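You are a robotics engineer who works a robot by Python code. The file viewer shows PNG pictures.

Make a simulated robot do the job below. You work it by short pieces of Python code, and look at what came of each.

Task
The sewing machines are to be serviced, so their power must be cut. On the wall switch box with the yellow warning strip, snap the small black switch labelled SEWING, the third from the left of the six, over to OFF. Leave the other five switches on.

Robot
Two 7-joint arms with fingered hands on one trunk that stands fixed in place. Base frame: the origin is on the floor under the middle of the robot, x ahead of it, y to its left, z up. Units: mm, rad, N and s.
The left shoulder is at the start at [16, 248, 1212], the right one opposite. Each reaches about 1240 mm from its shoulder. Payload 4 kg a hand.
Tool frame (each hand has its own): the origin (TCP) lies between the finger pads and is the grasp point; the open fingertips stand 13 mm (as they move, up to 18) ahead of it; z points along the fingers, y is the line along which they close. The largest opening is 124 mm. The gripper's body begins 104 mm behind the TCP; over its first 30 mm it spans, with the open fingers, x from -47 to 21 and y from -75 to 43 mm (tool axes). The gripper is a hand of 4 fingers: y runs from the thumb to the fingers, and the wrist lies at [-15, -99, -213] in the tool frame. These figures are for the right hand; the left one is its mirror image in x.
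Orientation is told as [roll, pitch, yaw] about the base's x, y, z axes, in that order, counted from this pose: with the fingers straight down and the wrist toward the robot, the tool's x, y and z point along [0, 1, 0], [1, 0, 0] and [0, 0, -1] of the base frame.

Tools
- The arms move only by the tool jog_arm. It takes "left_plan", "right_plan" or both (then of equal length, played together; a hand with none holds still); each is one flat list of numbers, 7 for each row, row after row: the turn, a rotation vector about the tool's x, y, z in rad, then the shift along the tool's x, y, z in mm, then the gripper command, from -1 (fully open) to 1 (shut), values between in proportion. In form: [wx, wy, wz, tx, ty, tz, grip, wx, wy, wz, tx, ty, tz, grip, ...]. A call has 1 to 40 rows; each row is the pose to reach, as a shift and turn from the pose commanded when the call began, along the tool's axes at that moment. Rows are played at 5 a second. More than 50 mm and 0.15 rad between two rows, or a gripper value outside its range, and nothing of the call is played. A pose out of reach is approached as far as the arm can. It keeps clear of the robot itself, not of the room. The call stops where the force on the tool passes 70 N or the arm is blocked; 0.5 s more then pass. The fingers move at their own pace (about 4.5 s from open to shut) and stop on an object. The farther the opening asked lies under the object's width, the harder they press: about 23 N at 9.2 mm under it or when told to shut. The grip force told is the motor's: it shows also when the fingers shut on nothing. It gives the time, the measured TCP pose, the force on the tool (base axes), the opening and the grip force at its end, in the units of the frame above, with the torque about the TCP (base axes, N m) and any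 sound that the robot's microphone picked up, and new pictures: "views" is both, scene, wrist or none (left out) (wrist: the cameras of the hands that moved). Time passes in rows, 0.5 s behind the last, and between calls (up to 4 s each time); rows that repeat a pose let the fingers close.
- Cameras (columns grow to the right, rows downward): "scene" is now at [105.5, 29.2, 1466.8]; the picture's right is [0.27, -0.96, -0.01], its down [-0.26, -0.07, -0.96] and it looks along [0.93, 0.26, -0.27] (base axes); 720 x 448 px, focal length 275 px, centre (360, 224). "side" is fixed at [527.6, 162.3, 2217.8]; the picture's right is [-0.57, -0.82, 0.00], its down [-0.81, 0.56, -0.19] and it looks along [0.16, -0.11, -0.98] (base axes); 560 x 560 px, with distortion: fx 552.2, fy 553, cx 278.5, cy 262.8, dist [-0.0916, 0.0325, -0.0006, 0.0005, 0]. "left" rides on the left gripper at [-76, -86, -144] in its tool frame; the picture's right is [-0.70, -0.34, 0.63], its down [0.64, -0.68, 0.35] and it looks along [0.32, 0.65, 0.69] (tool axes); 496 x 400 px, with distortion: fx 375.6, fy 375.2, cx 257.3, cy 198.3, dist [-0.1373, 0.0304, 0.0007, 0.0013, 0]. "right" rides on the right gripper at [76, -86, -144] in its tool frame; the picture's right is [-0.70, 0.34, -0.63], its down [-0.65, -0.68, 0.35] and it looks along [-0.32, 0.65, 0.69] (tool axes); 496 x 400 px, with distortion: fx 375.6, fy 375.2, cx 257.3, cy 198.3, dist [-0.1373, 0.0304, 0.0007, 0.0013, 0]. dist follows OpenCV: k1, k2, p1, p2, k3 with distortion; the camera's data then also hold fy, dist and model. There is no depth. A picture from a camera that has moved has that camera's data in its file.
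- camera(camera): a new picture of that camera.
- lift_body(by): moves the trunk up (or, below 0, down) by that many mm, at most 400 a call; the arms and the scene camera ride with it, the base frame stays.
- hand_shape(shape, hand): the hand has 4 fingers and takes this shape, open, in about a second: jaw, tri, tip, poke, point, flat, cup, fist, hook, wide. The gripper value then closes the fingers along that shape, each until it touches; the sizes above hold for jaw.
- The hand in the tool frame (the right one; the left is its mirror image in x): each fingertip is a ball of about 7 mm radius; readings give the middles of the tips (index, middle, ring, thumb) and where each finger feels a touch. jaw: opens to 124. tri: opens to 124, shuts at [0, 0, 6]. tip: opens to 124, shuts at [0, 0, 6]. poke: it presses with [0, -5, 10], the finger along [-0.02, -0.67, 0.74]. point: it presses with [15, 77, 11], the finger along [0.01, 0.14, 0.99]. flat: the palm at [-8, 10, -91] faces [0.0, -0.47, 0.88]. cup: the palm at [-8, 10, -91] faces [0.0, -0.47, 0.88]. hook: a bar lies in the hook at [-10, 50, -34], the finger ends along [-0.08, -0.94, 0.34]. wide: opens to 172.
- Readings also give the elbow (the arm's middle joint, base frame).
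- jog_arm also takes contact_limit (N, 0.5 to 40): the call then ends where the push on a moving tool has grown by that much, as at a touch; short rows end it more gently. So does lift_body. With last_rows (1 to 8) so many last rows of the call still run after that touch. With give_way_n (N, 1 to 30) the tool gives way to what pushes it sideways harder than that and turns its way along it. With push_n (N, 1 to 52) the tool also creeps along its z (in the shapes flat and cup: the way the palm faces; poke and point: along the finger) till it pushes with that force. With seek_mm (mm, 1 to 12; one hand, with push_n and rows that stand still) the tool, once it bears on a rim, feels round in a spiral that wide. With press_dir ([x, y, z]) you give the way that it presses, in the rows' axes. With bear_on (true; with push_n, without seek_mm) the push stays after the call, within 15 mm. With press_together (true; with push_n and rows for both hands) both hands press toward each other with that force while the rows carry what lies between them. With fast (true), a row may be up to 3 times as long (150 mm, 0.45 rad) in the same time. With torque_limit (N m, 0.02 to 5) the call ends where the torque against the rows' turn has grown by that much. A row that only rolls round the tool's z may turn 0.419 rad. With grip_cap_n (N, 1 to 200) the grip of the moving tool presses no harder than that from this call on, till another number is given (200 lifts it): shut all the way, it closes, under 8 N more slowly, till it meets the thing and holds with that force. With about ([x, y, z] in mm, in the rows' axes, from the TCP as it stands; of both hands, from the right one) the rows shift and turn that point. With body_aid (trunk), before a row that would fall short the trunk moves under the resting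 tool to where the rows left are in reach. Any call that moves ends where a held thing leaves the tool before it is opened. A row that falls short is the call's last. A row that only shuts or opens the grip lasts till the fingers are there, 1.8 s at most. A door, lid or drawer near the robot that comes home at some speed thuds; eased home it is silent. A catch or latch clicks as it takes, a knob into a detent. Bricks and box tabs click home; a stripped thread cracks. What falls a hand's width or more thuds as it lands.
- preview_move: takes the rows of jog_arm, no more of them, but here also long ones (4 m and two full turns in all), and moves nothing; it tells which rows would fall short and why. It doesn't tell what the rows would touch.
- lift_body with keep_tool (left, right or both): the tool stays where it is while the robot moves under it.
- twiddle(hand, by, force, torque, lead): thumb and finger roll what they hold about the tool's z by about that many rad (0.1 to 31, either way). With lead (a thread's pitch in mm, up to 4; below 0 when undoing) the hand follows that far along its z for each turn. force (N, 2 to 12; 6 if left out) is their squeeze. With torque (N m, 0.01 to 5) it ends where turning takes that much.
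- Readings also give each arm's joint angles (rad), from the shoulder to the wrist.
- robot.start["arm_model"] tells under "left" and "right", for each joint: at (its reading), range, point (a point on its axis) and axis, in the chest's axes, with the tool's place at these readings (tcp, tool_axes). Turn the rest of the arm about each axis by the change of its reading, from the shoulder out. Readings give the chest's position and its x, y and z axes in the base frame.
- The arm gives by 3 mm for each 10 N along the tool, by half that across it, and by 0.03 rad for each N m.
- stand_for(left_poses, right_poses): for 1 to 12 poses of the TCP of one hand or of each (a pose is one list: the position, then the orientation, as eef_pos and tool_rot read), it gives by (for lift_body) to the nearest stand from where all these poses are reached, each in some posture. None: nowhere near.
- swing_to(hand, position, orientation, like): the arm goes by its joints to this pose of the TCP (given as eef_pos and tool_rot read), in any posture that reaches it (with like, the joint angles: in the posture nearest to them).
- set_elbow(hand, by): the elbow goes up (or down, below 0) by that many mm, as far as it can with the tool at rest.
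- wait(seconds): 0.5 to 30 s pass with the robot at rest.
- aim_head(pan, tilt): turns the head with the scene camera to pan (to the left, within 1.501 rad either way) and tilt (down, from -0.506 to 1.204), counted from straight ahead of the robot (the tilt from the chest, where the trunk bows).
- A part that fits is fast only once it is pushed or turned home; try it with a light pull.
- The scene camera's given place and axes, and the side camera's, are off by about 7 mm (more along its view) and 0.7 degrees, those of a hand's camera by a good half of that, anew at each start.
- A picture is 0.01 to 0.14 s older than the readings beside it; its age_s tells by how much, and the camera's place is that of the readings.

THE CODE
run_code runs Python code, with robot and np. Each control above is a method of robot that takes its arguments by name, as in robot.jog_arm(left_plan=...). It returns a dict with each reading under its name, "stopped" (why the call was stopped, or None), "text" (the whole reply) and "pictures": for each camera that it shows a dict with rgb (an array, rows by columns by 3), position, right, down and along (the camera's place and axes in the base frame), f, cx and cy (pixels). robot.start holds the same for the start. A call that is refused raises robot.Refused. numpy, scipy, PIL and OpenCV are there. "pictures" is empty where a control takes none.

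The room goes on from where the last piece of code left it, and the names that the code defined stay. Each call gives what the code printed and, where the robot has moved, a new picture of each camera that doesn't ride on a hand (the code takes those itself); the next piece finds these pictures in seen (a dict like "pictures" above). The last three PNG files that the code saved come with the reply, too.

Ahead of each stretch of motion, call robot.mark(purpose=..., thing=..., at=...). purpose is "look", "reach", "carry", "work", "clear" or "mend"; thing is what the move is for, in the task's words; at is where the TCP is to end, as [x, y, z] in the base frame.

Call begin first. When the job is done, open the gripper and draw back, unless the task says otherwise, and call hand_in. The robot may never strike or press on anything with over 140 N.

Request:
begin()

```text
The code runs in /workdir/runs/start0.
t: 0.0
left_eef_pos: [519.5, 363.5, 1513.9]
left_tool_rot: [-0.002, 0.001, 0.0]
left_wrist_force: [0.2, 0.3, -0.2]
left_moment: [0.0, -0.01, 0.0]
left_opening: 123.5
left_grip_force: 0.2
left_shape: jaw
left_fingertips: [[-7.9, 69.3, 5.0], [8.8, 68.2, 5.6], [26.2, 70.2, -0.3], [0.5, -68.8, 0.4]]
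left_joint angles: [0.003, 2.244, 0.714, 1.834, 2.049, -1.374, 0.656]
left_elbow: [54.1, 642.7, 1552.3]
right_eef_pos: [529.3, -86.9, 1552.4]
right_tool_rot: [0.0, 0.002, 0.001]
right_wrist_force: [-0.3, 0.1, 0.4]
right_moment: [0.03, 0.02, -0.01]
right_opening: 124.1
right_grip_force: 0.0
right_shape: jaw
right_fingertips: [[8.1, 68.8, 4.4], [-9.1, 69.4, 5.5], [-25.6, 70.2, 0.2], [1.0, -69.0, 0.9]]
right_joint angles: [2.588, 0.613, -1.637, 1.724, -1.276, 1.656, -2.025]
right_elbow: [264.7, -516.1, 1583.4]
trunk travel left (down, up): [-369.0, 109.0]
chest position: [-19.9, 2.8, 1211.9]
chest axes: [[0.9995, 0.0, -0.0325], [0.0, 1.0, -0.0014], [0.0325, 0.0014, 0.9995]]
head pan, tilt: [0.271, 0.241]
at 0 s; pictures: scene, side
```

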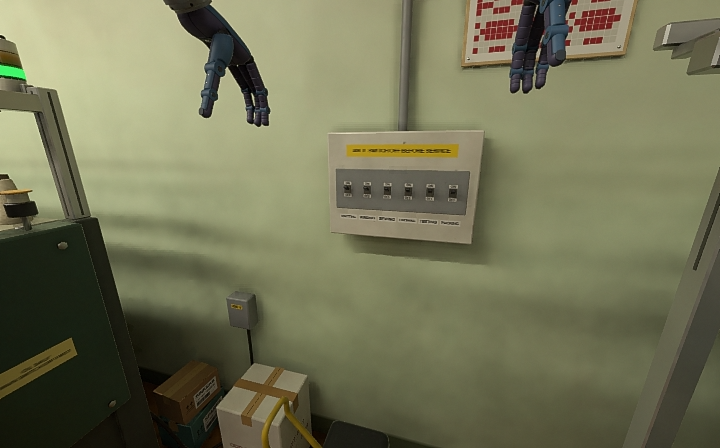

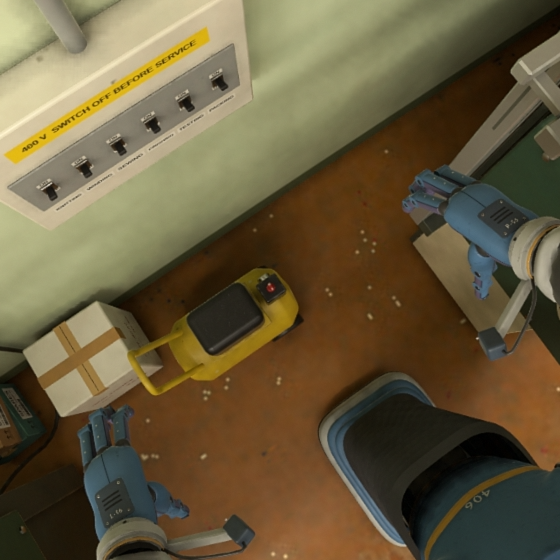

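```python
from PIL import Image
import cv2
P=robot.start['pictures']
for k,v in P.items():
    print(k,{a:b for a,b in v.items() if a!='rgb'})
def crop(p,box,s,name):
    im=Image.fromarray(np.array(p['rgb']).astype(np.uint8)).crop(box)
    im.resize((im.width*s,im.height*s),Image.BICUBIC).save(name)
crop(P['scene'],(320,120,500,255),6,'a.png')
crop(P['side'],(0,0,280,240),4,'b.png')
print(robot.start['arm_model'])
print([k for k in robot.start])
```

```text
scene {'position': array([ 105.5,   29.2, 1466.8]), 'right': array([ 0.2678, -0.9635, -0.0073]), 'down': array([-0.2611, -0.0653, -0.9631]), 'along': array([ 0.9274,  0.2598, -0.2691]), 'f': 275.1, 'cx': 360.0, 'cy': 224.0, 'age_s': 0.099}
right {'position': array([ 443.6,  -10.4, 1698.1]), 'right': array([ 0.337 , -0.6964,  0.6335]), 'down': array([-0.6814, -0.6447, -0.3463]), 'along': array([ 0.6496, -0.3151, -0.6919]), 'f': 375.6, 'cx': 257.3, 'cy': 198.3, 'fy': 375.2, 'dist': array([-0.1373,  0.0304,  0.0007,  0.0013,  0.    ]), 'model': 'radial', 'age_s': 0.117}
left {'position': array([ 433.3,  287.6, 1660.1]), 'right': array([-0.3364, -0.6973, -0.6329]), 'down': array([-0.6835,  0.6431, -0.3453]), 'along': array([ 0.6478,  0.3164, -0.693 ]), 'f': 375.6, 'cx': 257.3, 'cy': 198.3, 'fy': 375.2, 'dist': array([-0.1373,  0.0304,  0.0007,  0.0013,  0.    ]), 'model': 'radial', 'age_s': 0.095}
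side {'position': array([ 527.6,  162.3, 2217.8]), 'right': array([-0.569 , -0.8223,  0.    ]), 'down': array([-0.8074,  0.5587, -0.1896]), 'along': array([ 0.1559, -0.1079, -0.9819]), 'f': 552.2, 'cx': 278.5, 'cy': 262.8, 'fy': 553.0, 'dist': array([-0.0916,  0.0325, -0.0006,  0.0005,  0.    ]), 'model': 'radial', 'age_s': 0.096}
{'left': {'at': [0.00297, 2.24397, 0.71332, 1.83382, 2.04849, -1.37288, 0.65555], 'range': [[-1.15192, 2.96706], [-0.40143, 2.56563], [-2.56563, 2.56563], [0.03491, 2.51327], [-2.86234, 2.86234], [-2.00713, 2.00713], [-3.00197, 3.00197]], 'point': [[36.7, 161.0, 2.2], [36.7, 246.3, 2.3], [36.2, 368.2, 99.7], [62.4, 637.5, 345.9], [181.3, 569.4, 424.3], [419.0, 374.3, 533.7], [453.6, 374.4, 491.0]], 'axis': [[0.0, -1.0, -0.0014], [1.0, 0.0, 0.0056], [0.0035, -0.781, -0.6245], [0.6577, 0.4723, -0.5869], [-0.7283, 0.5977, -0.3352], [-0.4733, -0.7925, -0.3847], [-0.6291, -0.0016, 0.7773]], 'slides': [False, False, False, False, False, False, False], 'tcp': [525.4, 359.7, 324.1], 'tool_axes': [[-0.0008, 1.0, 0.0015], [0.9994, 0.0007, 0.0346], [0.0346, 0.0015, -0.9994]]}, 'right': {'at': [2.58797, 0.61261, -1.6366, 1.72491, -1.27601, 1.65649, -2.02545], 'range': [[-1.15192, 2.96706], [-0.40143, 2.56563], [-2.56563, 2.56563], [0.03491, 2.51327], [-2.86234, 2.86234], [-2.00713, 2.00713], [-3.00197, 3.00197]], 'point': [[36.7, -164.5, 1.7], [36.7, -249.8, 1.6], [103.6, -339.7, 110.2], [272.5, -519.5, 380.3], [334.0, -398.4, 460.7], [427.5, -106.4, 572.8], [462.0, -106.3, 530.1]], 'axis': [[0.0, -1.0, -0.0014], [0.852, 0.0008, -0.5236], [0.4284, -0.576, 0.6962], [-0.8304, 0.0529, 0.5547], [0.2864, 0.8945, 0.3434], [-0.6987, 0.4402, -0.564], [0.6287, 0.0016, -0.7776]], 'slides': [False, False, False, False, False, False, False], 'tcp': [533.7, -91.0, 363.1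], 'tool_axes': [[-0.0001, 1.0, 0.002], [0.9994, 0.0, 0.0341], [0.0341, 0.002, -0.9994]]}}
['stopped', 'text', 't', 'left_eef_pos', 'left_tool_rot', 'left_wrist_force', 'left_moment', 'left_opening', 'left_grip_force', 'left_shape', 'left_fingertips', 'left_joint angles', 'left_elbow', 'right_eef_pos', 'right_tool_rot', 'right_wrist_force', 'right_moment', 'right_opening', 'right_grip_force', 'right_shape', 'right_fingertips', 'right_joint angles', 'right_elbow', 'trunk travel left (down, up)', 'chest position', 'chest axes', 'head pan, tilt', 'pictures', 'arm_model']
at 0 s; pictures: a.png, b.png
```

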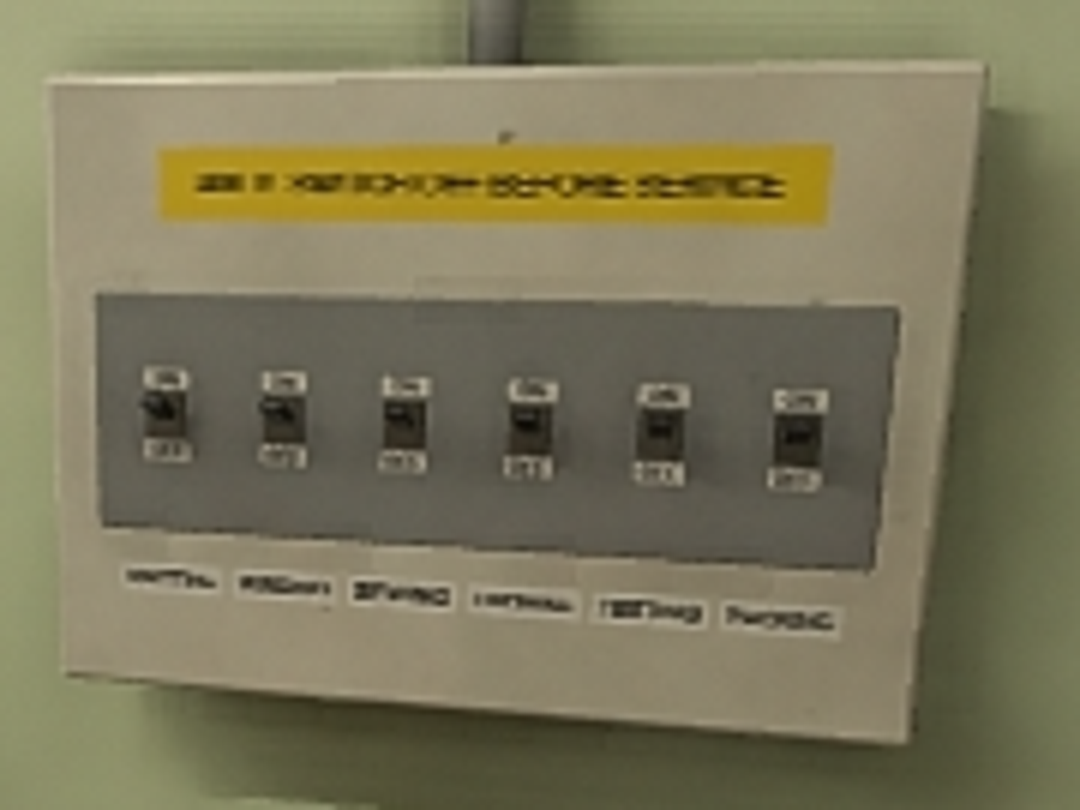

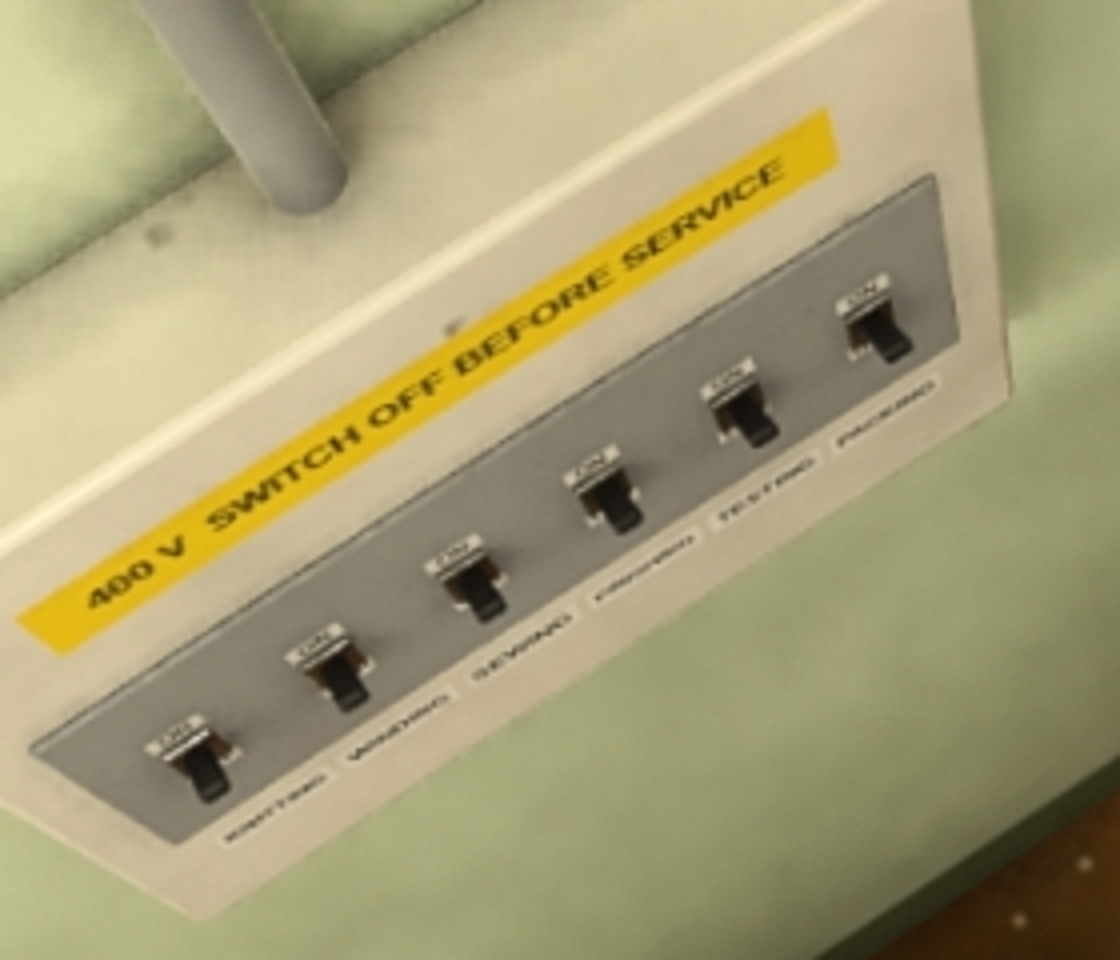

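```python
def ray(p,u,v):
    if 'dist' in p:
        K=np.array([[p['f'],0,p['cx']],[0,p['fy'],p['cy']],[0,0,1]])
        x,y=cv2.undistortPoints(np.array([[[u,v]]],float),K,np.array(p['dist']))[0,0]
    else:
        x,y=(u-p['cx'])/p['f'],(v-p['cy'])/p['f']
    d=x*p['right']+y*p['down']+p['along']
    return np.array(p['position']),d/np.linalg.norm(d)
def proj(p,X):
    d=np.array(X)-p['position']; x,y,z=d@p['right'],d@p['down'],d@p['along']
    if 'dist' in p:
        K=np.array([[p['f'],0,p['cx']],[0,p['fy'],p['cy']],[0,0,1]])
        return cv2.projectPoints(np.array([[x,y,z]],float),np.zeros(3),np.zeros(3),K,np.array(p['dist']))[0][0,0]
    return np.array([p['cx']+p['f']*x/z,p['cy']+p['f']*y/z])
def tri(rs):
    A=sum(np.eye(3)-np.outer(d,d) for o,d in rs); b=sum((np.eye(3)-np.outer(d,d))@o for o,d in rs)
    X=np.linalg.solve(A,b)
    return X,[np.linalg.norm(np.cross(X-o,d)) for o,d in rs]
np.set_printoptions(precision=2,suppress=True)
pairs={'yTL':((159,150),(18,618)),'yTR':((833,144),(828,106)),'yBR':((828,226),(838,161)),'yBL':((162,219),(63,656)),
'gTL':((96,294),(30,748)),'gTR':((900,308),(933,175)),'gBR':((874,571),(959,340)),'gBL':((103,526),(177,846)),
'boxBR':((908,742),(1010,398)),'boxBL':((63,673),(203,921)),
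'on1':((165,378),(176,735)),'on2':((284,381),(316,644)),'on3':((407,386),(454,554)),'on4':((533,390),(592,466)),'on5':((664,395),(728,380)),'on6':((800,401),(863,294)),
't1':((153,404),(214,795)),'t2':((274,406),(353,704)),'t3':((399,414),(491,615)),'t4':((526,420),(628,526)),'t5':((660,426),(763,438)),'t6':((797,433),(898,353)),
'lab3':((401,594),(520,647))}
for k,(a,b) in pairs.items():
    X,e=tri([ray(P['scene'],320+a[0]/6-.5,120+a[1]/6-.5),ray(P['side'],b[0]/4-.5,b[1]/4-.5)])
    print(k,X,np.array(e))
Image.fromarray(np.hstack([P['left']['rgb'],P['right']['rgb']]).astype(np.uint8)).save('c.png')
crop(P['side'],(90,110,170,180),12,'b.png')
crop(P['scene'],(355,175,425,210),14,'a.png')
```

```text
yTL [1005.12  322.72 1475.52] [4.27 4.27]
yTR [1007.73  -30.71 1476.51] [6.32 6.32]
yBR [1010.29  -31.51 1436.67] [6. 6.]
yBL [1005.12  322.59 1438.64] [3.5 3.5]
gTL [1003.97  361.63 1397.16] [4.38 4.38]
gTR [1006.57  -69.69 1396.99] [6.75 6.75]
gBR [1004.86  -70.   1261.18] [7.29 7.29]
gBL [1000.06  359.65 1263.5 ] [4.93 4.93]
boxBR [1009.19  -96.45 1167.05] [7.7 7.7]
boxBL [1004.69  388.48 1169.56] [6.62 6.62]
on1 [ 998.73  318.72 1351.46] [5.26 5.26]
on2 [ 999.01  249.36 1351.73] [5.23 5.23]
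on3 [1000.36  180.47 1350.83] [5.25 5.25]
on4 [1000.71  111.75 1350.76] [5.84 5.84]
on5 [1001.44   43.12 1350.22] [6.33 6.33]
on6 [1002.98  -25.99 1349.28] [7.3 7.3]
t1 [ 972.62  318.92 1340.22] [3.8 3.8]
t2 [ 972.43  249.58 1341.38] [3.94 3.94]
t3 [ 973.71  180.86 1339.18] [4.22 4.22]
t4 [ 974.68  112.51 1338.35] [5.52 5.52]
t5 [ 976.26   43.58 1337.58] [6.34 6.34]
t6 [ 977.    -25.07 1336.73] [7.94 7.94]
lab3 [1005.62  181.53 1232.28] [6.23 6.23]
at 0 s; pictures: c.png, b.png, a.png
```

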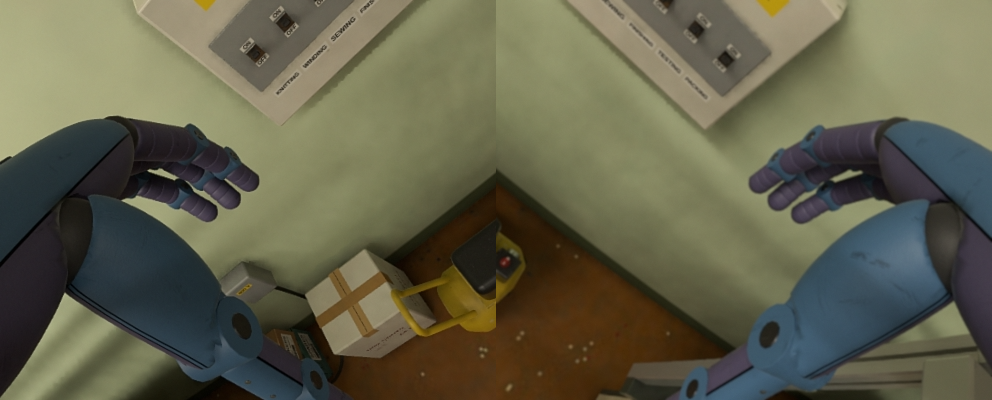

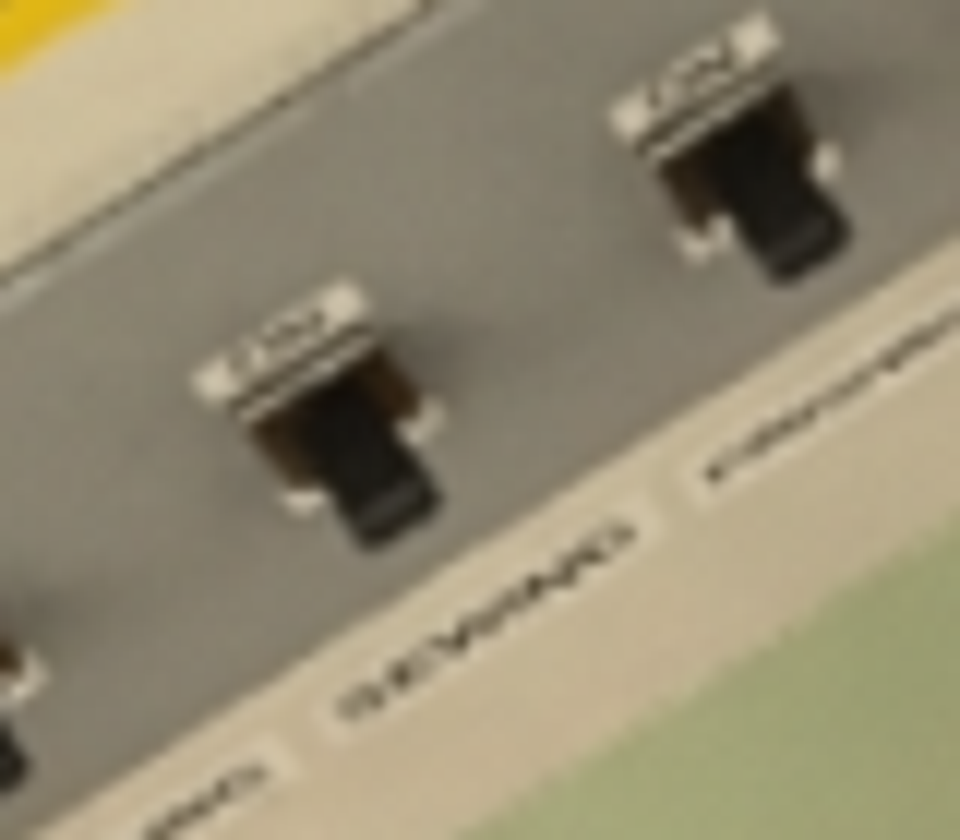

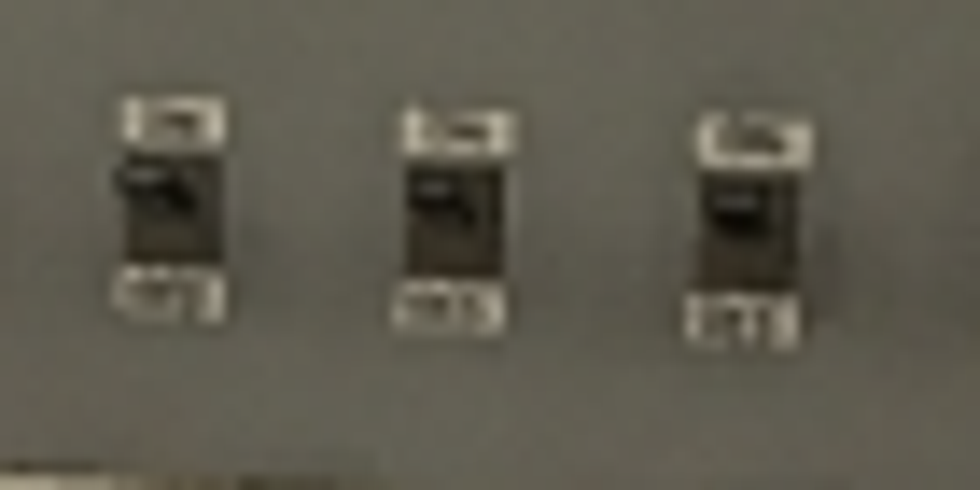

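```python
crop(P['left'],(180,0,420,135),5,'a.png')
crop(P['right'],(70,0,310,135),5,'b.png')
```

```text
at 0 s; pictures: a.png, b.png
```

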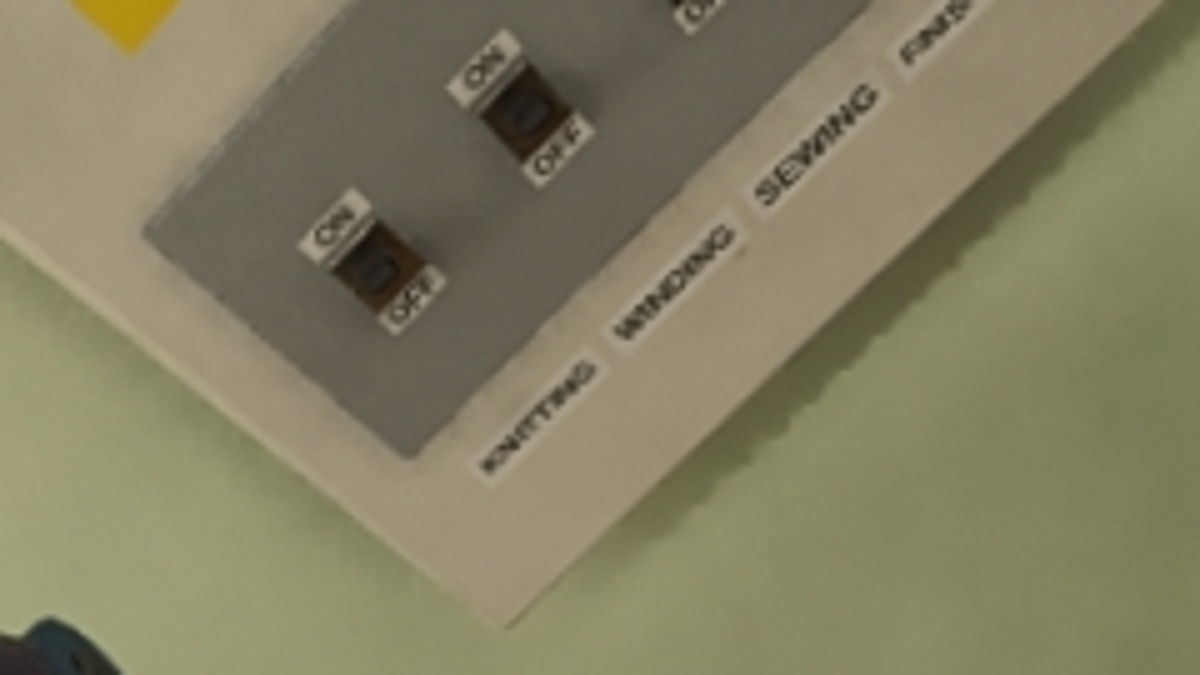

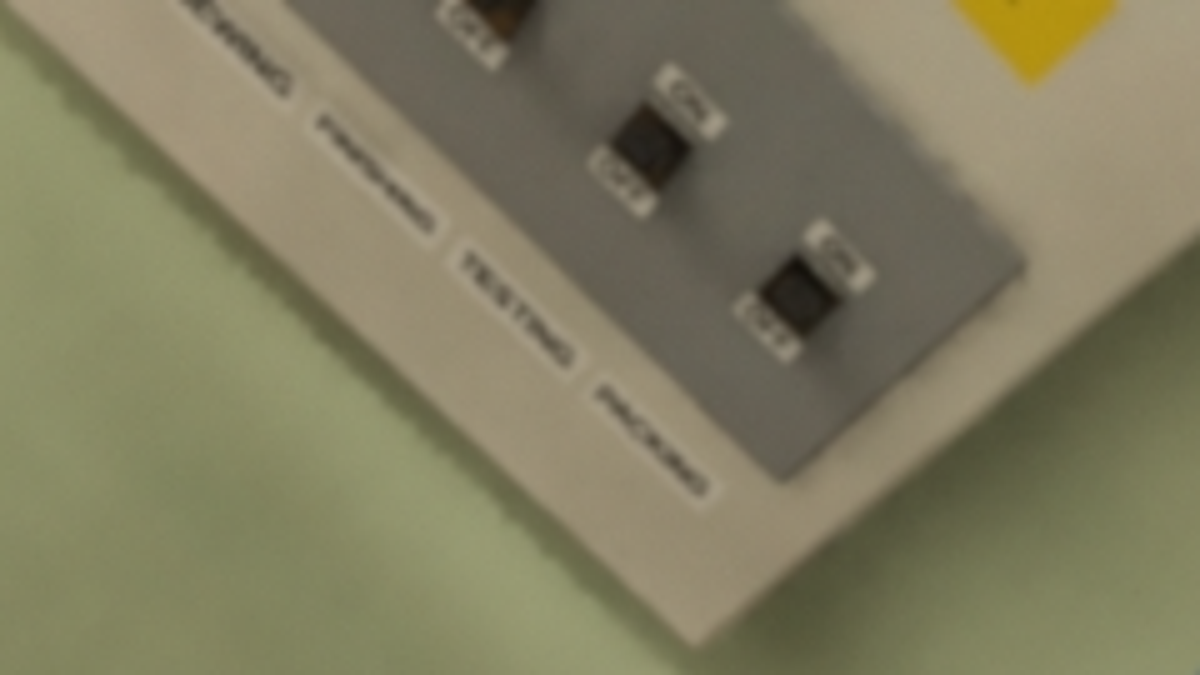

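```python
from scipy.optimize import least_squares
from scipy.spatial.transform import Rotation as Rot
obs=[]  # (camera name, picture, point name, u, v)
for k,(a,b) in pairs.items():
    obs.append(('scene',P['scene'],k,320+a[0]/6-.5,120+a[1]/6-.5)); obs.append(('side',P['side'],k,b[0]/4-.5,b[1]/4-.5))
for k,a in {'yBL':(131,56),'gTL':(143,233),'gBL':(410,460),'boxBL':(505,628),'on1':(335,226),'on2':(484,68),'t1':(375,268),'t2':(529,108),'lab3':(815,146)}.items():
    obs.append(('left',P['left'],k,180+a[0]/5-.5,a[1]/5-.5))
for k,a in {'yBR':(1032,88),'gTR':(1026,265),'gBR':(783,483),'boxBR':(697,647),'on5':(690,101),'on6':(840,257),'t5':(650,148),'t6':(798,297)}.items():
    obs.append(('right',P['right'],k,70+a[0]/5-.5,a[1]/5-.5))
def corr(p,c):
    R=np.array([p['right'],p['down'],p['along']]).T
    R2=R@Rot.from_rotvec(c[3:]).as_matrix()
    q=dict(p); q['position']=p['position']+R@c[:3]; q['right'],q['down'],q['along']=R2.T
    return q
cams=['scene','side','left','right']
def BA(obs,known=[]):
    names=sorted({o[2] for o in obs})
    X0=[]
    for n in names:
        rs=[ray(o[1],o[3],o[4]) for o in obs if o[2]==n]
        X0.append(tri(rs)[0] if len(rs)>1 else rs[0][0]+rs[0][1]*(1000-rs[0][0][0])/rs[0][1][0])
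    def res(x):
        C={c:x[6*i:6*i+6] for i,c in enumerate(cams)}; X=dict(zip(names,x[24:].reshape(-1,3)))
        r=[]
        for c,p,n,u,v in obs: r+=list((proj(corr(p,C[c]),X[n])-[u,v])/(0.8 if n[0]=='t' or n[0]=='b' else 0.5))
        for c,p,Xk,u,v,s in known: r+=list((proj(corr(p,C[c]),Xk)-[u,v])/s)
        for c in cams:
            k=1 if c in('scene','side') else .6
            r+=list(C[c][:3]/(k*np.array([4,4,6])))+list(C[c][3:]/(k*0.008))
        for a,b in(('yTL','yTR'),('gTL','gTR'),('gBL','gBR'),('on1','on6')): r.append((X[a][2]-X[b][2])/.5)
        for a,b in(('gTL','gBL'),('gTR','gBR')): r+=list((X[a][:2]-X[b][:2])/.5)
        return np.array(r)
    s=least_squares(res,np.r_[np.zeros(24),np.ravel(X0)],x_scale='jac')
    x=s.x; cov=np.linalg.inv(s.jac.T@s.jac); sd=np.sqrt(np.diag(cov))[24:].reshape(-1,3)
    print('cost',s.cost,len(s.fun))
    return {c:x[6*i:6*i+6] for i,c in enumerate(cams)},dict(zip(names,x[24:].reshape(-1,3))),dict(zip(names,sd))
C,X,SD=BA(obs)
for n in X: print(n,X[n],SD[n])
for c in C: print(c,C[c][:3],np.degrees(C[c][3:]))
R0=np.array([[0,1,0],[1,0,0],[0,0,-1]],float).T
def Rof(rpy): return Rot.from_euler('xyz',rpy).as_matrix()@R0
def rpyof(R): return Rot.from_matrix(R@R0.T).as_euler('xyz')
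```

```text
cost 18.671422242811513 158
boxBL [1018.43  399.5  1151.05] [7.77 4.08 7.33]
boxBR [1018.59  -92.98 1150.25] [7.71 3.63 7.28]
gBL [1013.43  370.88 1247.16] [6.71 3.45 5.44]
gBR [1013.57  -66.38 1247.22] [6.66 3.11 5.44]
gTL [1013.64  370.87 1385.79] [6.69 3.41 4.26]
gTR [1013.55  -66.39 1385.68] [6.64 3.07 4.26]
lab3 [1017.01  188.77 1215.98] [6.96 2.76 5.97]
on1 [1010.16  327.53 1337.77] [6.63 3.15 4.64]
on2 [1009.53  257.4  1338.5 ] [6.56 2.81 4.7 ]
on3 [1009.85  187.24 1338.79] [6.58 2.64 4.92]
on4 [1009.69  117.43 1338.88] [6.56 2.58 4.89]
on5 [1009.82   48.17 1338.04] [6.53 2.64 4.71]
on6 [1010.39  -22.26 1337.65] [6.58 2.87 4.64]
t1 [ 981.23  327.18 1331.71] [6.59 3.19 4.96]
t2 [ 980.99  257.44 1331.93] [6.48 2.84 4.91]
t3 [ 982.82  188.27 1327.11] [6.54 2.78 5.39]
t4 [ 983.42  118.43 1326.42] [6.53 2.72 5.35]
t5 [ 984.49   47.48 1328.38] [6.5  2.69 4.99]
t6 [ 983.99  -21.11 1328.9 ] [6.58 2.91 5.01]
yBL [1014.93  331.61 1427.42] [6.46 3.09 3.95]
yBR [1016.93  -27.18 1426.94] [6.43 2.82 3.94]
yTL [1013.94  330.49 1466.36] [6.45 3.12 3.87]
yTR [1014.59  -27.21 1466.42] [6.39 2.87 3.86]
scene [-0.44  1.92 -5.8 ] [-0.58  0.04 -0.11]
side [-3.03  0.47  6.57] [-0.22 -0.57  0.01]
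left [ 0.38 -0.32  0.07] [ 0.11 -0.   -0.04]
right [ 1.34 -0.61 -1.86] [0.17 0.26 0.03]
at 0 s; pictures: none, as the robot has not moved
```

```python
cur_p=np.array(robot.start['left_eef_pos'],float); cur_R=Rof(robot.start['left_tool_rot'])
Rg=Rof([0,np.radians(-48),0])
tipT=np.array([-15,76,4.])
def rows_to(p0,R0_,p1,R1,n,g=-1,ease=True):
    w=Rot.from_matrix(R0_.T@R1).as_rotvec(); t=R0_.T@(p1-p0); out=[]
    for i in range(1,n+1):
        s=i/n
        if ease: s=.5-.5*np.cos(np.pi*s)
        out+=list(w*s)+list(t*s)+[g]
    return [float(a) for a in out]
pre=np.array([940,187,1372.])-Rg@tipT
print(pre)
plan=rows_to(cur_p,cur_R,pre,Rg,15)
print(robot.preview_move(left_plan=plan)['text'])
end=np.array([990,187,1312.])-Rg@tipT
print(robot.preview_move(left_plan=plan+rows_to(cur_p,cur_R,end+[0,0,35],Rg,1)+rows_to(cur_p,cur_R,end,Rg,1))['text'])
```

```text
[ 886.17  202.   1318.2 ]
every row is in reach
left fingertips at the last pose, as now bent (base frame): [[935.0, 194.0, 1368.0], [935.0, 211.0, 1368.0], [931.0, 228.0, 1372.0], [839.0, 202.0, 1268.0]]
every row is in reach
left fingertips at the last pose, as now bent (base frame): [[985.0, 194.0, 1308.0], [985.0, 211.0, 1308.0], [982.0, 228.0, 1313.0], [889.0, 202.0, 1208.0]]
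at 0 s; pictures: scene, side
```

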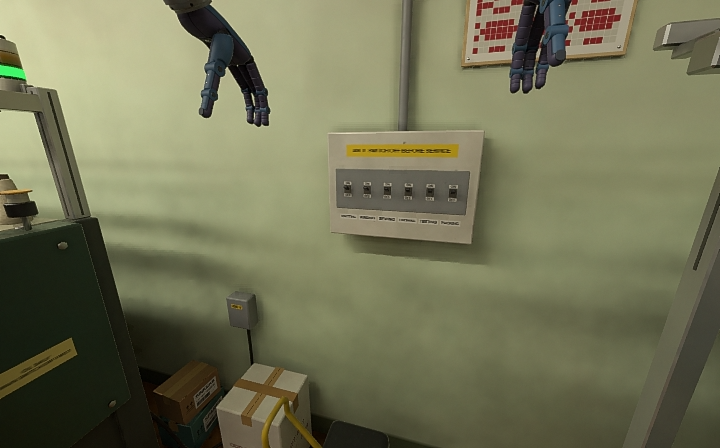

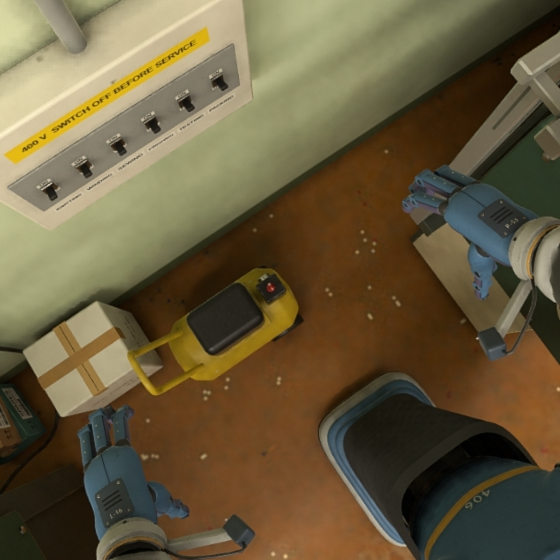

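```python
robot.mark(purpose="reach",thing="switch labelled SEWING",at=[float(a) for a in pre])
r=robot.hand_shape(shape="point",hand="left")
print(r['left_fingertips'],r['left_eef_pos'],r['left_tool_rot'],r['left_opening'])
tipT=np.array(r['left_fingertips'][0],float)
pre=np.array([945,187,1370.])-Rg@tipT
cur_p=np.array(r['left_eef_pos'],float); cur_R=Rof(r['left_tool_rot'])
r1=robot.jog_arm(left_plan=rows_to(cur_p,cur_R,pre,Rg,15),views="both")
print(r1['text'])
Q=r1['pictures']; print(Q.keys())
crop(Q['left'],(0,0,496,400),2,'a.png')
```

```text
[[-14.9, 77.6, 4.0], [9.5, -12.0, -68.8], [24.4, -14.4, -72.9], [-21.5, 51.3, -30.7]] [519.3, 363.6, 1514.2] [-0.002, 0.002, 0.002] 0.2
t: 5.8
left_eef_pos: [888.4, 200.3, 1316.3]
left_tool_rot: [0.007, -0.839, -0.001]
left_wrist_force: [0.0, 0.6, 0.8]
left_moment: [0.01, -0.02, 0.01]
left_opening: 0.2
left_grip_force: 0.1
left_shape: point
left_fingertips: [[-14.6, 75.9, 5.1], [9.6, -11.4, -70.3], [25.1, -12.9, -75.3], [-19.9, 48.2, -29.9]]
left_joint angles: [-0.77, 2.454, 0.895, 1.833, 0.438, -0.881, 1.813]
left_elbow: [334.4, 555.4, 1487.9]
right_eef_pos: [528.2, -87.5, 1554.3]
right_tool_rot: [-0.002, 0.002, 0.001]
right_wrist_force: [0.6, 0.1, 0.5]
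right_moment: [0.04, 0.02, -0.01]
right_opening: 124.1
right_grip_force: 0.0
right_shape: jaw
right_fingertips: [[8.1, 68.8, 4.4], [-9.1, 69.4, 5.5], [-25.6, 70.2, 0.2], [1.0, -69.0, 0.9]]
right_joint angles: [2.592, 0.611, -1.634, 1.724, -1.274, 1.66, -2.025]
right_elbow: [264.3, -516.4, 1583.9]
left joints allow a turn about the tool's z of: [2.793, -1.222]
trunk travel left (down, up): [-369.0, 109.0]
chest position: [-20.3, 0.8, 1212.0]
chest axes: [[0.9994, -0.0001, -0.0342], [0.0, 1.0, -0.0005], [0.0342, 0.0005, 0.9994]]
head pan, tilt: [0.271, 0.241]
dict_keys(['scene', 'left'])
at 6 s; pictures: scene, side, a.png
```

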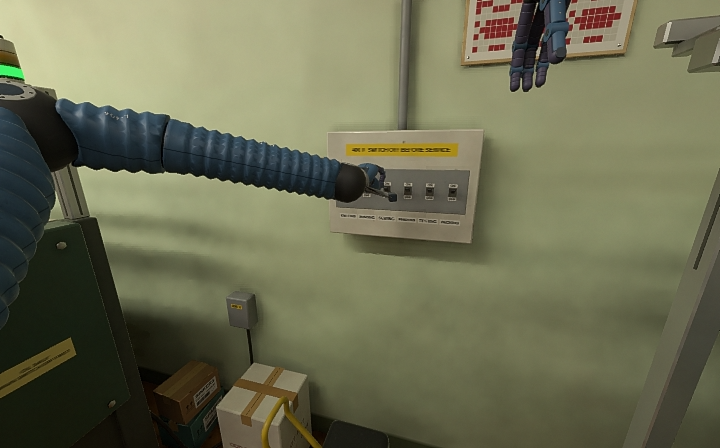

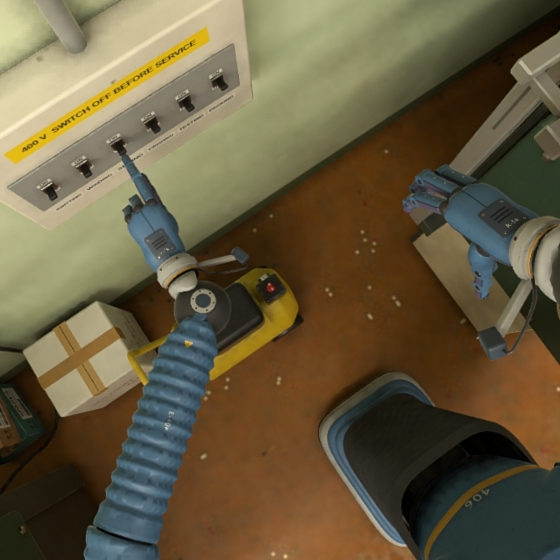

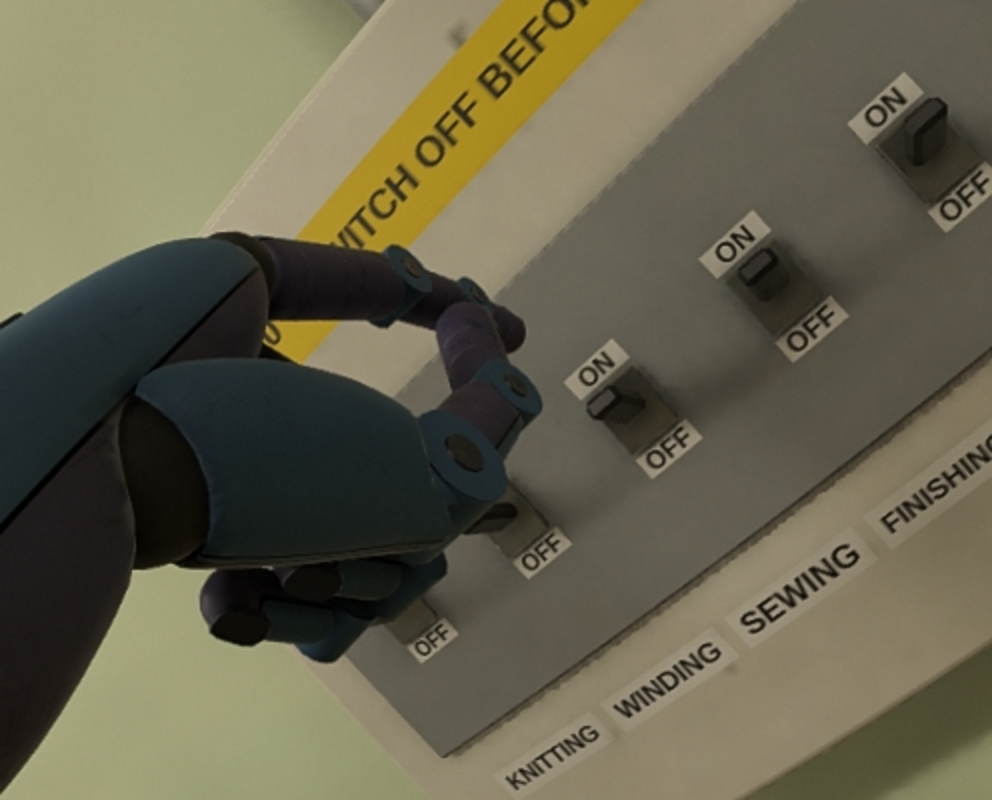

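```python
rl=robot.camera(camera='left'); L=rl['pictures']['left']
print({k:rl.get(k) for k in('left_eef_pos','left_tool_rot','left_fingertips')})
S1=seen['side']
crop(L,(225,125,365,250),8,'a.png')
crop(L,(335,25,496,190),6,'b.png')
crop(S1,(95,125,165,195),12,'c.png')
def tipof(r): return np.array(r['left_eef_pos'])+Rof(r['left_tool_rot'])@np.array(r['left_fingertips'][0])
tp=tipof(r1); print(tp,(proj(corr(L,C['left']),tp)+.5-[225,125])*8,(proj(corr(S1,C['side']),tp)+.5-[95,125])*12)
for n in('on3','t3'): print(n,(proj(corr(L,C['left']),X[n])+.5-[225,125])*8)
```

```text
{'left_eef_pos': None, 'left_tool_rot': None, 'left_fingertips': None}
[ 942.97  185.68 1369.29] [234.29 369.84] [413.   439.56]
on3 [616.43 524.6 ]
t3 [655.74 684.62]
at 6 s; pictures: a.png, b.png, c.png
```

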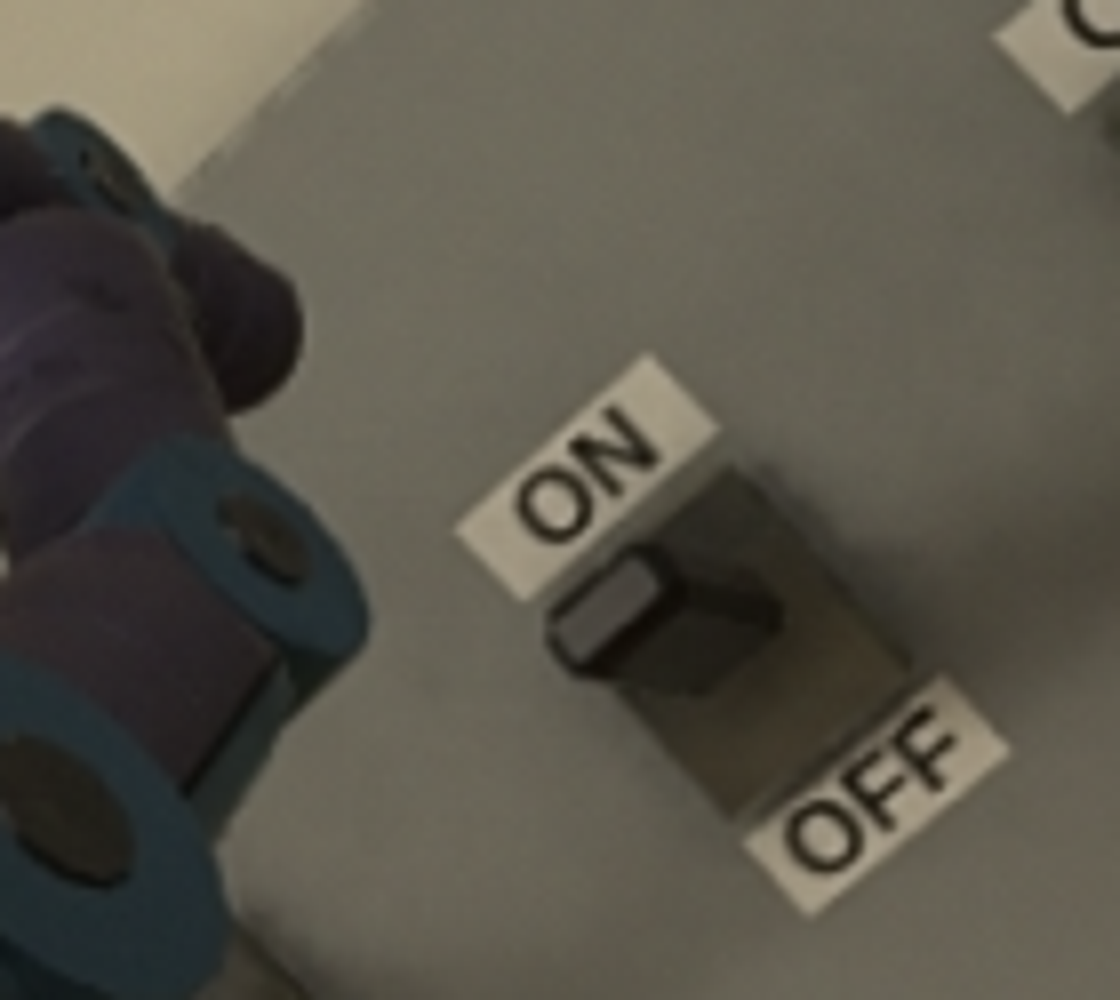

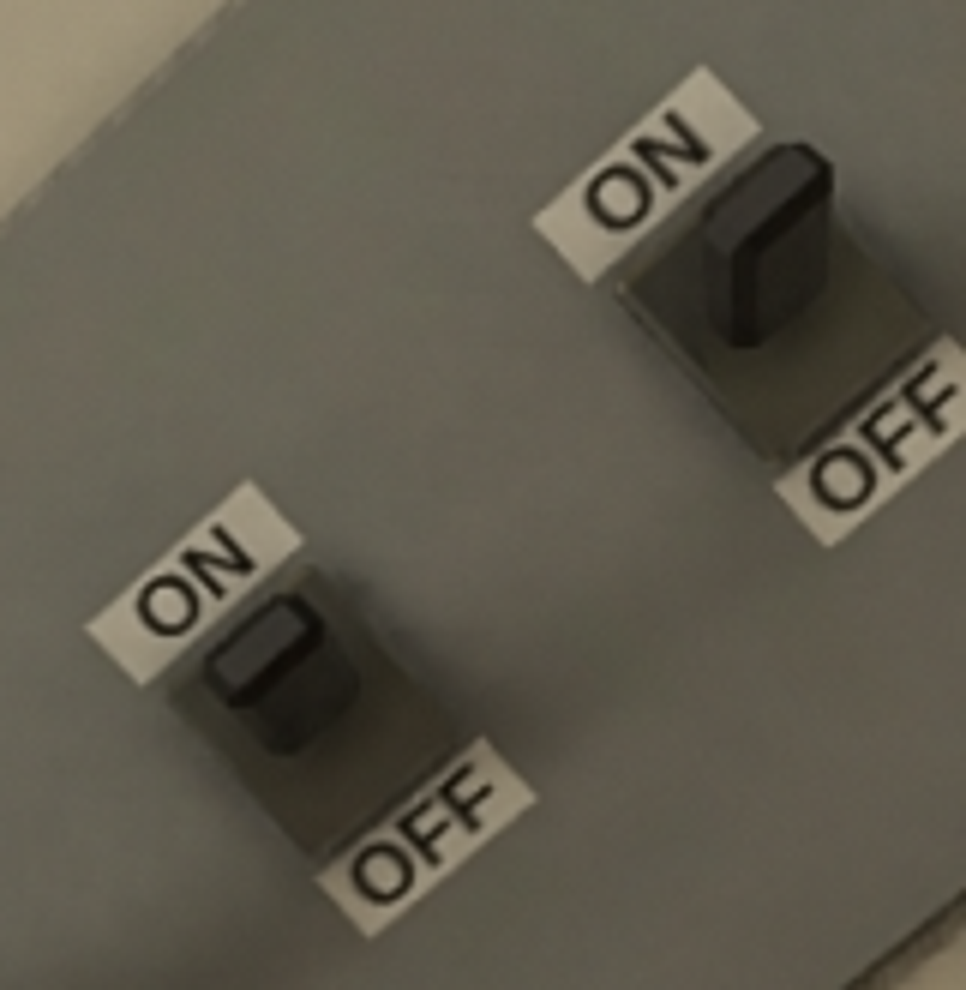

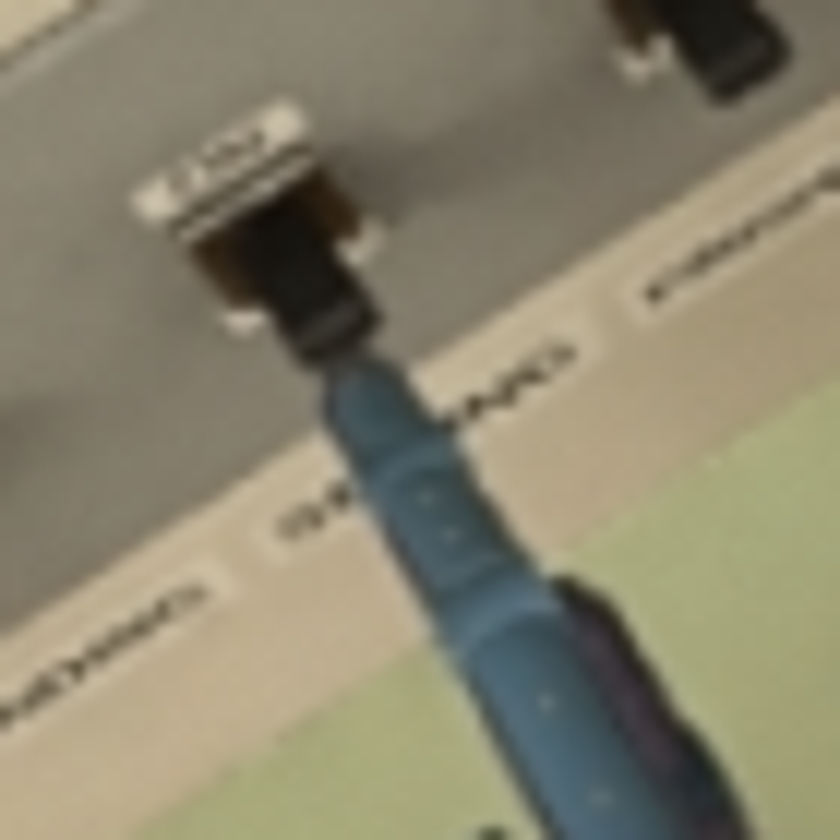

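```python
obs2=list(obs)
for k,a in {'on3':(586,479),'t3':(612,607),'off3':(877,795)}.items(): obs2.append(('left',L,k,225+a[0]/8-.5,125+a[1]/8-.5))
for k,a in {'on4':(194,583),'t4':(263,645),'on5':(646,174),'t5':(770,198),'off4':(427,838)}.items(): obs2.append(('left',L,k,335+a[0]/6-.5,25+a[1]/6-.5))
for k,a in {'gBL':(444,756),'lab3':(801,589),'off2':(542,553),'off1':(433,640),'lab2':(668,680),'lab1':(553,758)}.items(): obs2.append(('left',Q['left'],k,a[0]/2-.5,a[1]/2-.5))
for k,a in {'off1':(412,298),'off2':(558,150),'lab1':(537,417),'lab2':(674,283)}.items(): obs2.append(('left',P['left'],k,180+a[0]/5-.5,a[1]/5-.5))
for k,a in {'off2':(170,294),'off3':(450,306),'off4':(742,319)}.items(): obs2.append(('scene',P['scene'],k,355+a[0]/14-.5,175+a[1]/14-.5))
obs2.append(('right',P['right'],'off4',70+473/5-.5,35/5-.5))
obs2.append(('side',P['side'],'off3',90+364/12-.5,110+455/12-.5))
known=[('left',L,tp,225+214/8-.5,125+326/8-.5,1.0),('side',S1,tp,95+367/12-.5,125+392/12-.5,.7)]
C,X,SD=BA(obs2,known)
for n in X: print(n,X[n],SD[n])
for c in C: print(c,C[c][:3],np.degrees(C[c][3:]))
for c,p,Xk,u,v,s in known: print(proj(corr(p,C[c]),Xk)-[u,v])
```

```text
cost 33.560271187169675 208
boxBL [1009.63  395.94 1153.66] [3.12 1.71 3.36]
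boxBR [1007.44  -93.52 1154.66] [3.46 1.71 3.34]
gBL [1004.78  367.39 1250.68] [1.38 1.08 1.13]
gBR [1003.1   -67.13 1250.68] [2.   1.12 1.18]
gTL [1005.05  367.47 1388.23] [1.41 1.05 1.  ]
gTR [1003.13  -67.12 1388.05] [2.   1.09 1.01]
lab1 [1007.83  324.84 1219.36] [2.1  1.42 1.4 ]
lab2 [1006.69  254.56 1220.15] [2.39 1.18 1.45]
lab3 [1007.61  185.31 1218.99] [1.8  0.8  1.27]
off1 [1002.77  324.45 1298.54] [1.77 1.24 0.99]
off2 [1001.52  254.61 1298.36] [1.95 1.01 0.92]
off3 [1001.69  185.13 1298.09] [1.57 0.74 0.86]
off4 [ 998.94  115.69 1298.17] [2.86 0.72 0.97]
on1 [1001.71  324.37 1340.13] [1.64 1.02 1.22]
on2 [1000.56  254.36 1341.22] [1.75 0.93 1.46]
on3 [1001.52  185.03 1339.72] [1.45 0.72 0.74]
on4 [1001.23  115.61 1339.68] [1.54 0.68 0.72]
on5 [1000.98   46.38 1339.37] [1.58 0.81 0.73]
on6 [1000.49  -23.44 1339.99] [2.02 1.04 1.22]
t1 [ 972.97  324.14 1334.04] [2.36 1.24 2.12]
t2 [ 972.3   254.48 1334.53] [2.29 1.13 2.05]
t3 [ 973.64  185.21 1330.42] [1.85 0.85 0.86]
t4 [ 973.48  115.62 1330.17] [1.96 0.77 0.83]
t5 [ 976.04   45.61 1329.43] [1.85 0.92 0.83]
t6 [ 974.35  -22.24 1331.3 ] [2.62 1.26 2.16]
yBL [1006.36  328.45 1429.96] [1.73 1.01 1.23]
yBR [1007.56  -28.36 1428.23] [2.08 1.02 1.32]
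yTL [1006.01  327.35 1467.62] [1.65 1.15 1.38]
yTR [1005.33  -28.44 1467.68] [2.01 1.12 1.37]
scene [-0.    2.11 -9.27] [-0.54  0.05 -0.09]
side [-1.32  3.58  7.06] [-0.36 -0.39  0.22]
left [ 0.82  4.08 -9.35] [0.19 0.24 0.05]
right [ 1.09  1.12 -3.41] [-0.03  0.16 -0.  ]
[0.38 0.12]
[0.42 1.13]
at 6 s; pictures: none, as the robot has not moved
```

```python
def plan_tip(r,pts,g=-1):
    R=Rof(r['left_tool_rot']); t0=tipof(r); out=[]
    for p in pts: out+=[0,0,0]+list(R.T@(np.array(p,float)-t0))+[g]
    return [float(a) for a in out]
def tcp_for(r,p): return [float(a) for a in np.array(r['left_eef_pos'])+np.array(p)-tipof(r)]
a=tipof(r1); c=np.array([982,185.2,1347.]); b=np.array([975,185.2,1362.])
ss=[.5-.5*np.cos(np.pi*i/5) for i in range(1,6)]
pts=[(1-s)**2*a+2*s*(1-s)*b+s*s*c for s in ss]
robot.mark(purpose="reach",thing="switch labelled SEWING",at=tcp_for(r1,c))
r2=robot.jog_arm(left_plan=plan_tip(r1,pts),views="wrist")
print({k:r2[k] for k in r2 if k.startswith('left') or k=='stopped'},tipof(r2))
crop(r2['pictures']['left'],(190,90,350,240),6,'a.png')
crop(robot.camera(camera='side')['pictures']['side'],(85,115,155,185),12,'b.png')
```

```text
{'stopped': None, 'left_eef_pos': [929.2, 199.9, 1294.6], 'left_tool_rot': [0.005, -0.84, -0.003], 'left_wrist_force': [-0.5, -0.8, 0.2], 'left_moment': [0.0, -0.04, -0.02], 'left_opening': 0.2, 'left_grip_force': 0.0, 'left_shape': 'point', 'left_fingertips': [[-14.6, 75.9, 5.1], [9.6, -11.4, -70.3], [25.1, -12.9, -75.3], [-19.9, 48.2, -29.9]], 'left_joint angles': [-0.836, 2.491, 0.899, 1.745, 0.396, -0.843, 1.836], 'left_elbow': [359.0, 541.8, 1472.3], "left joints allow a turn about the tool's z of": [2.443, -1.047]} [ 983.67  185.16 1347.67]
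at 7 s; pictures: scene, side, a.png, b.png
```

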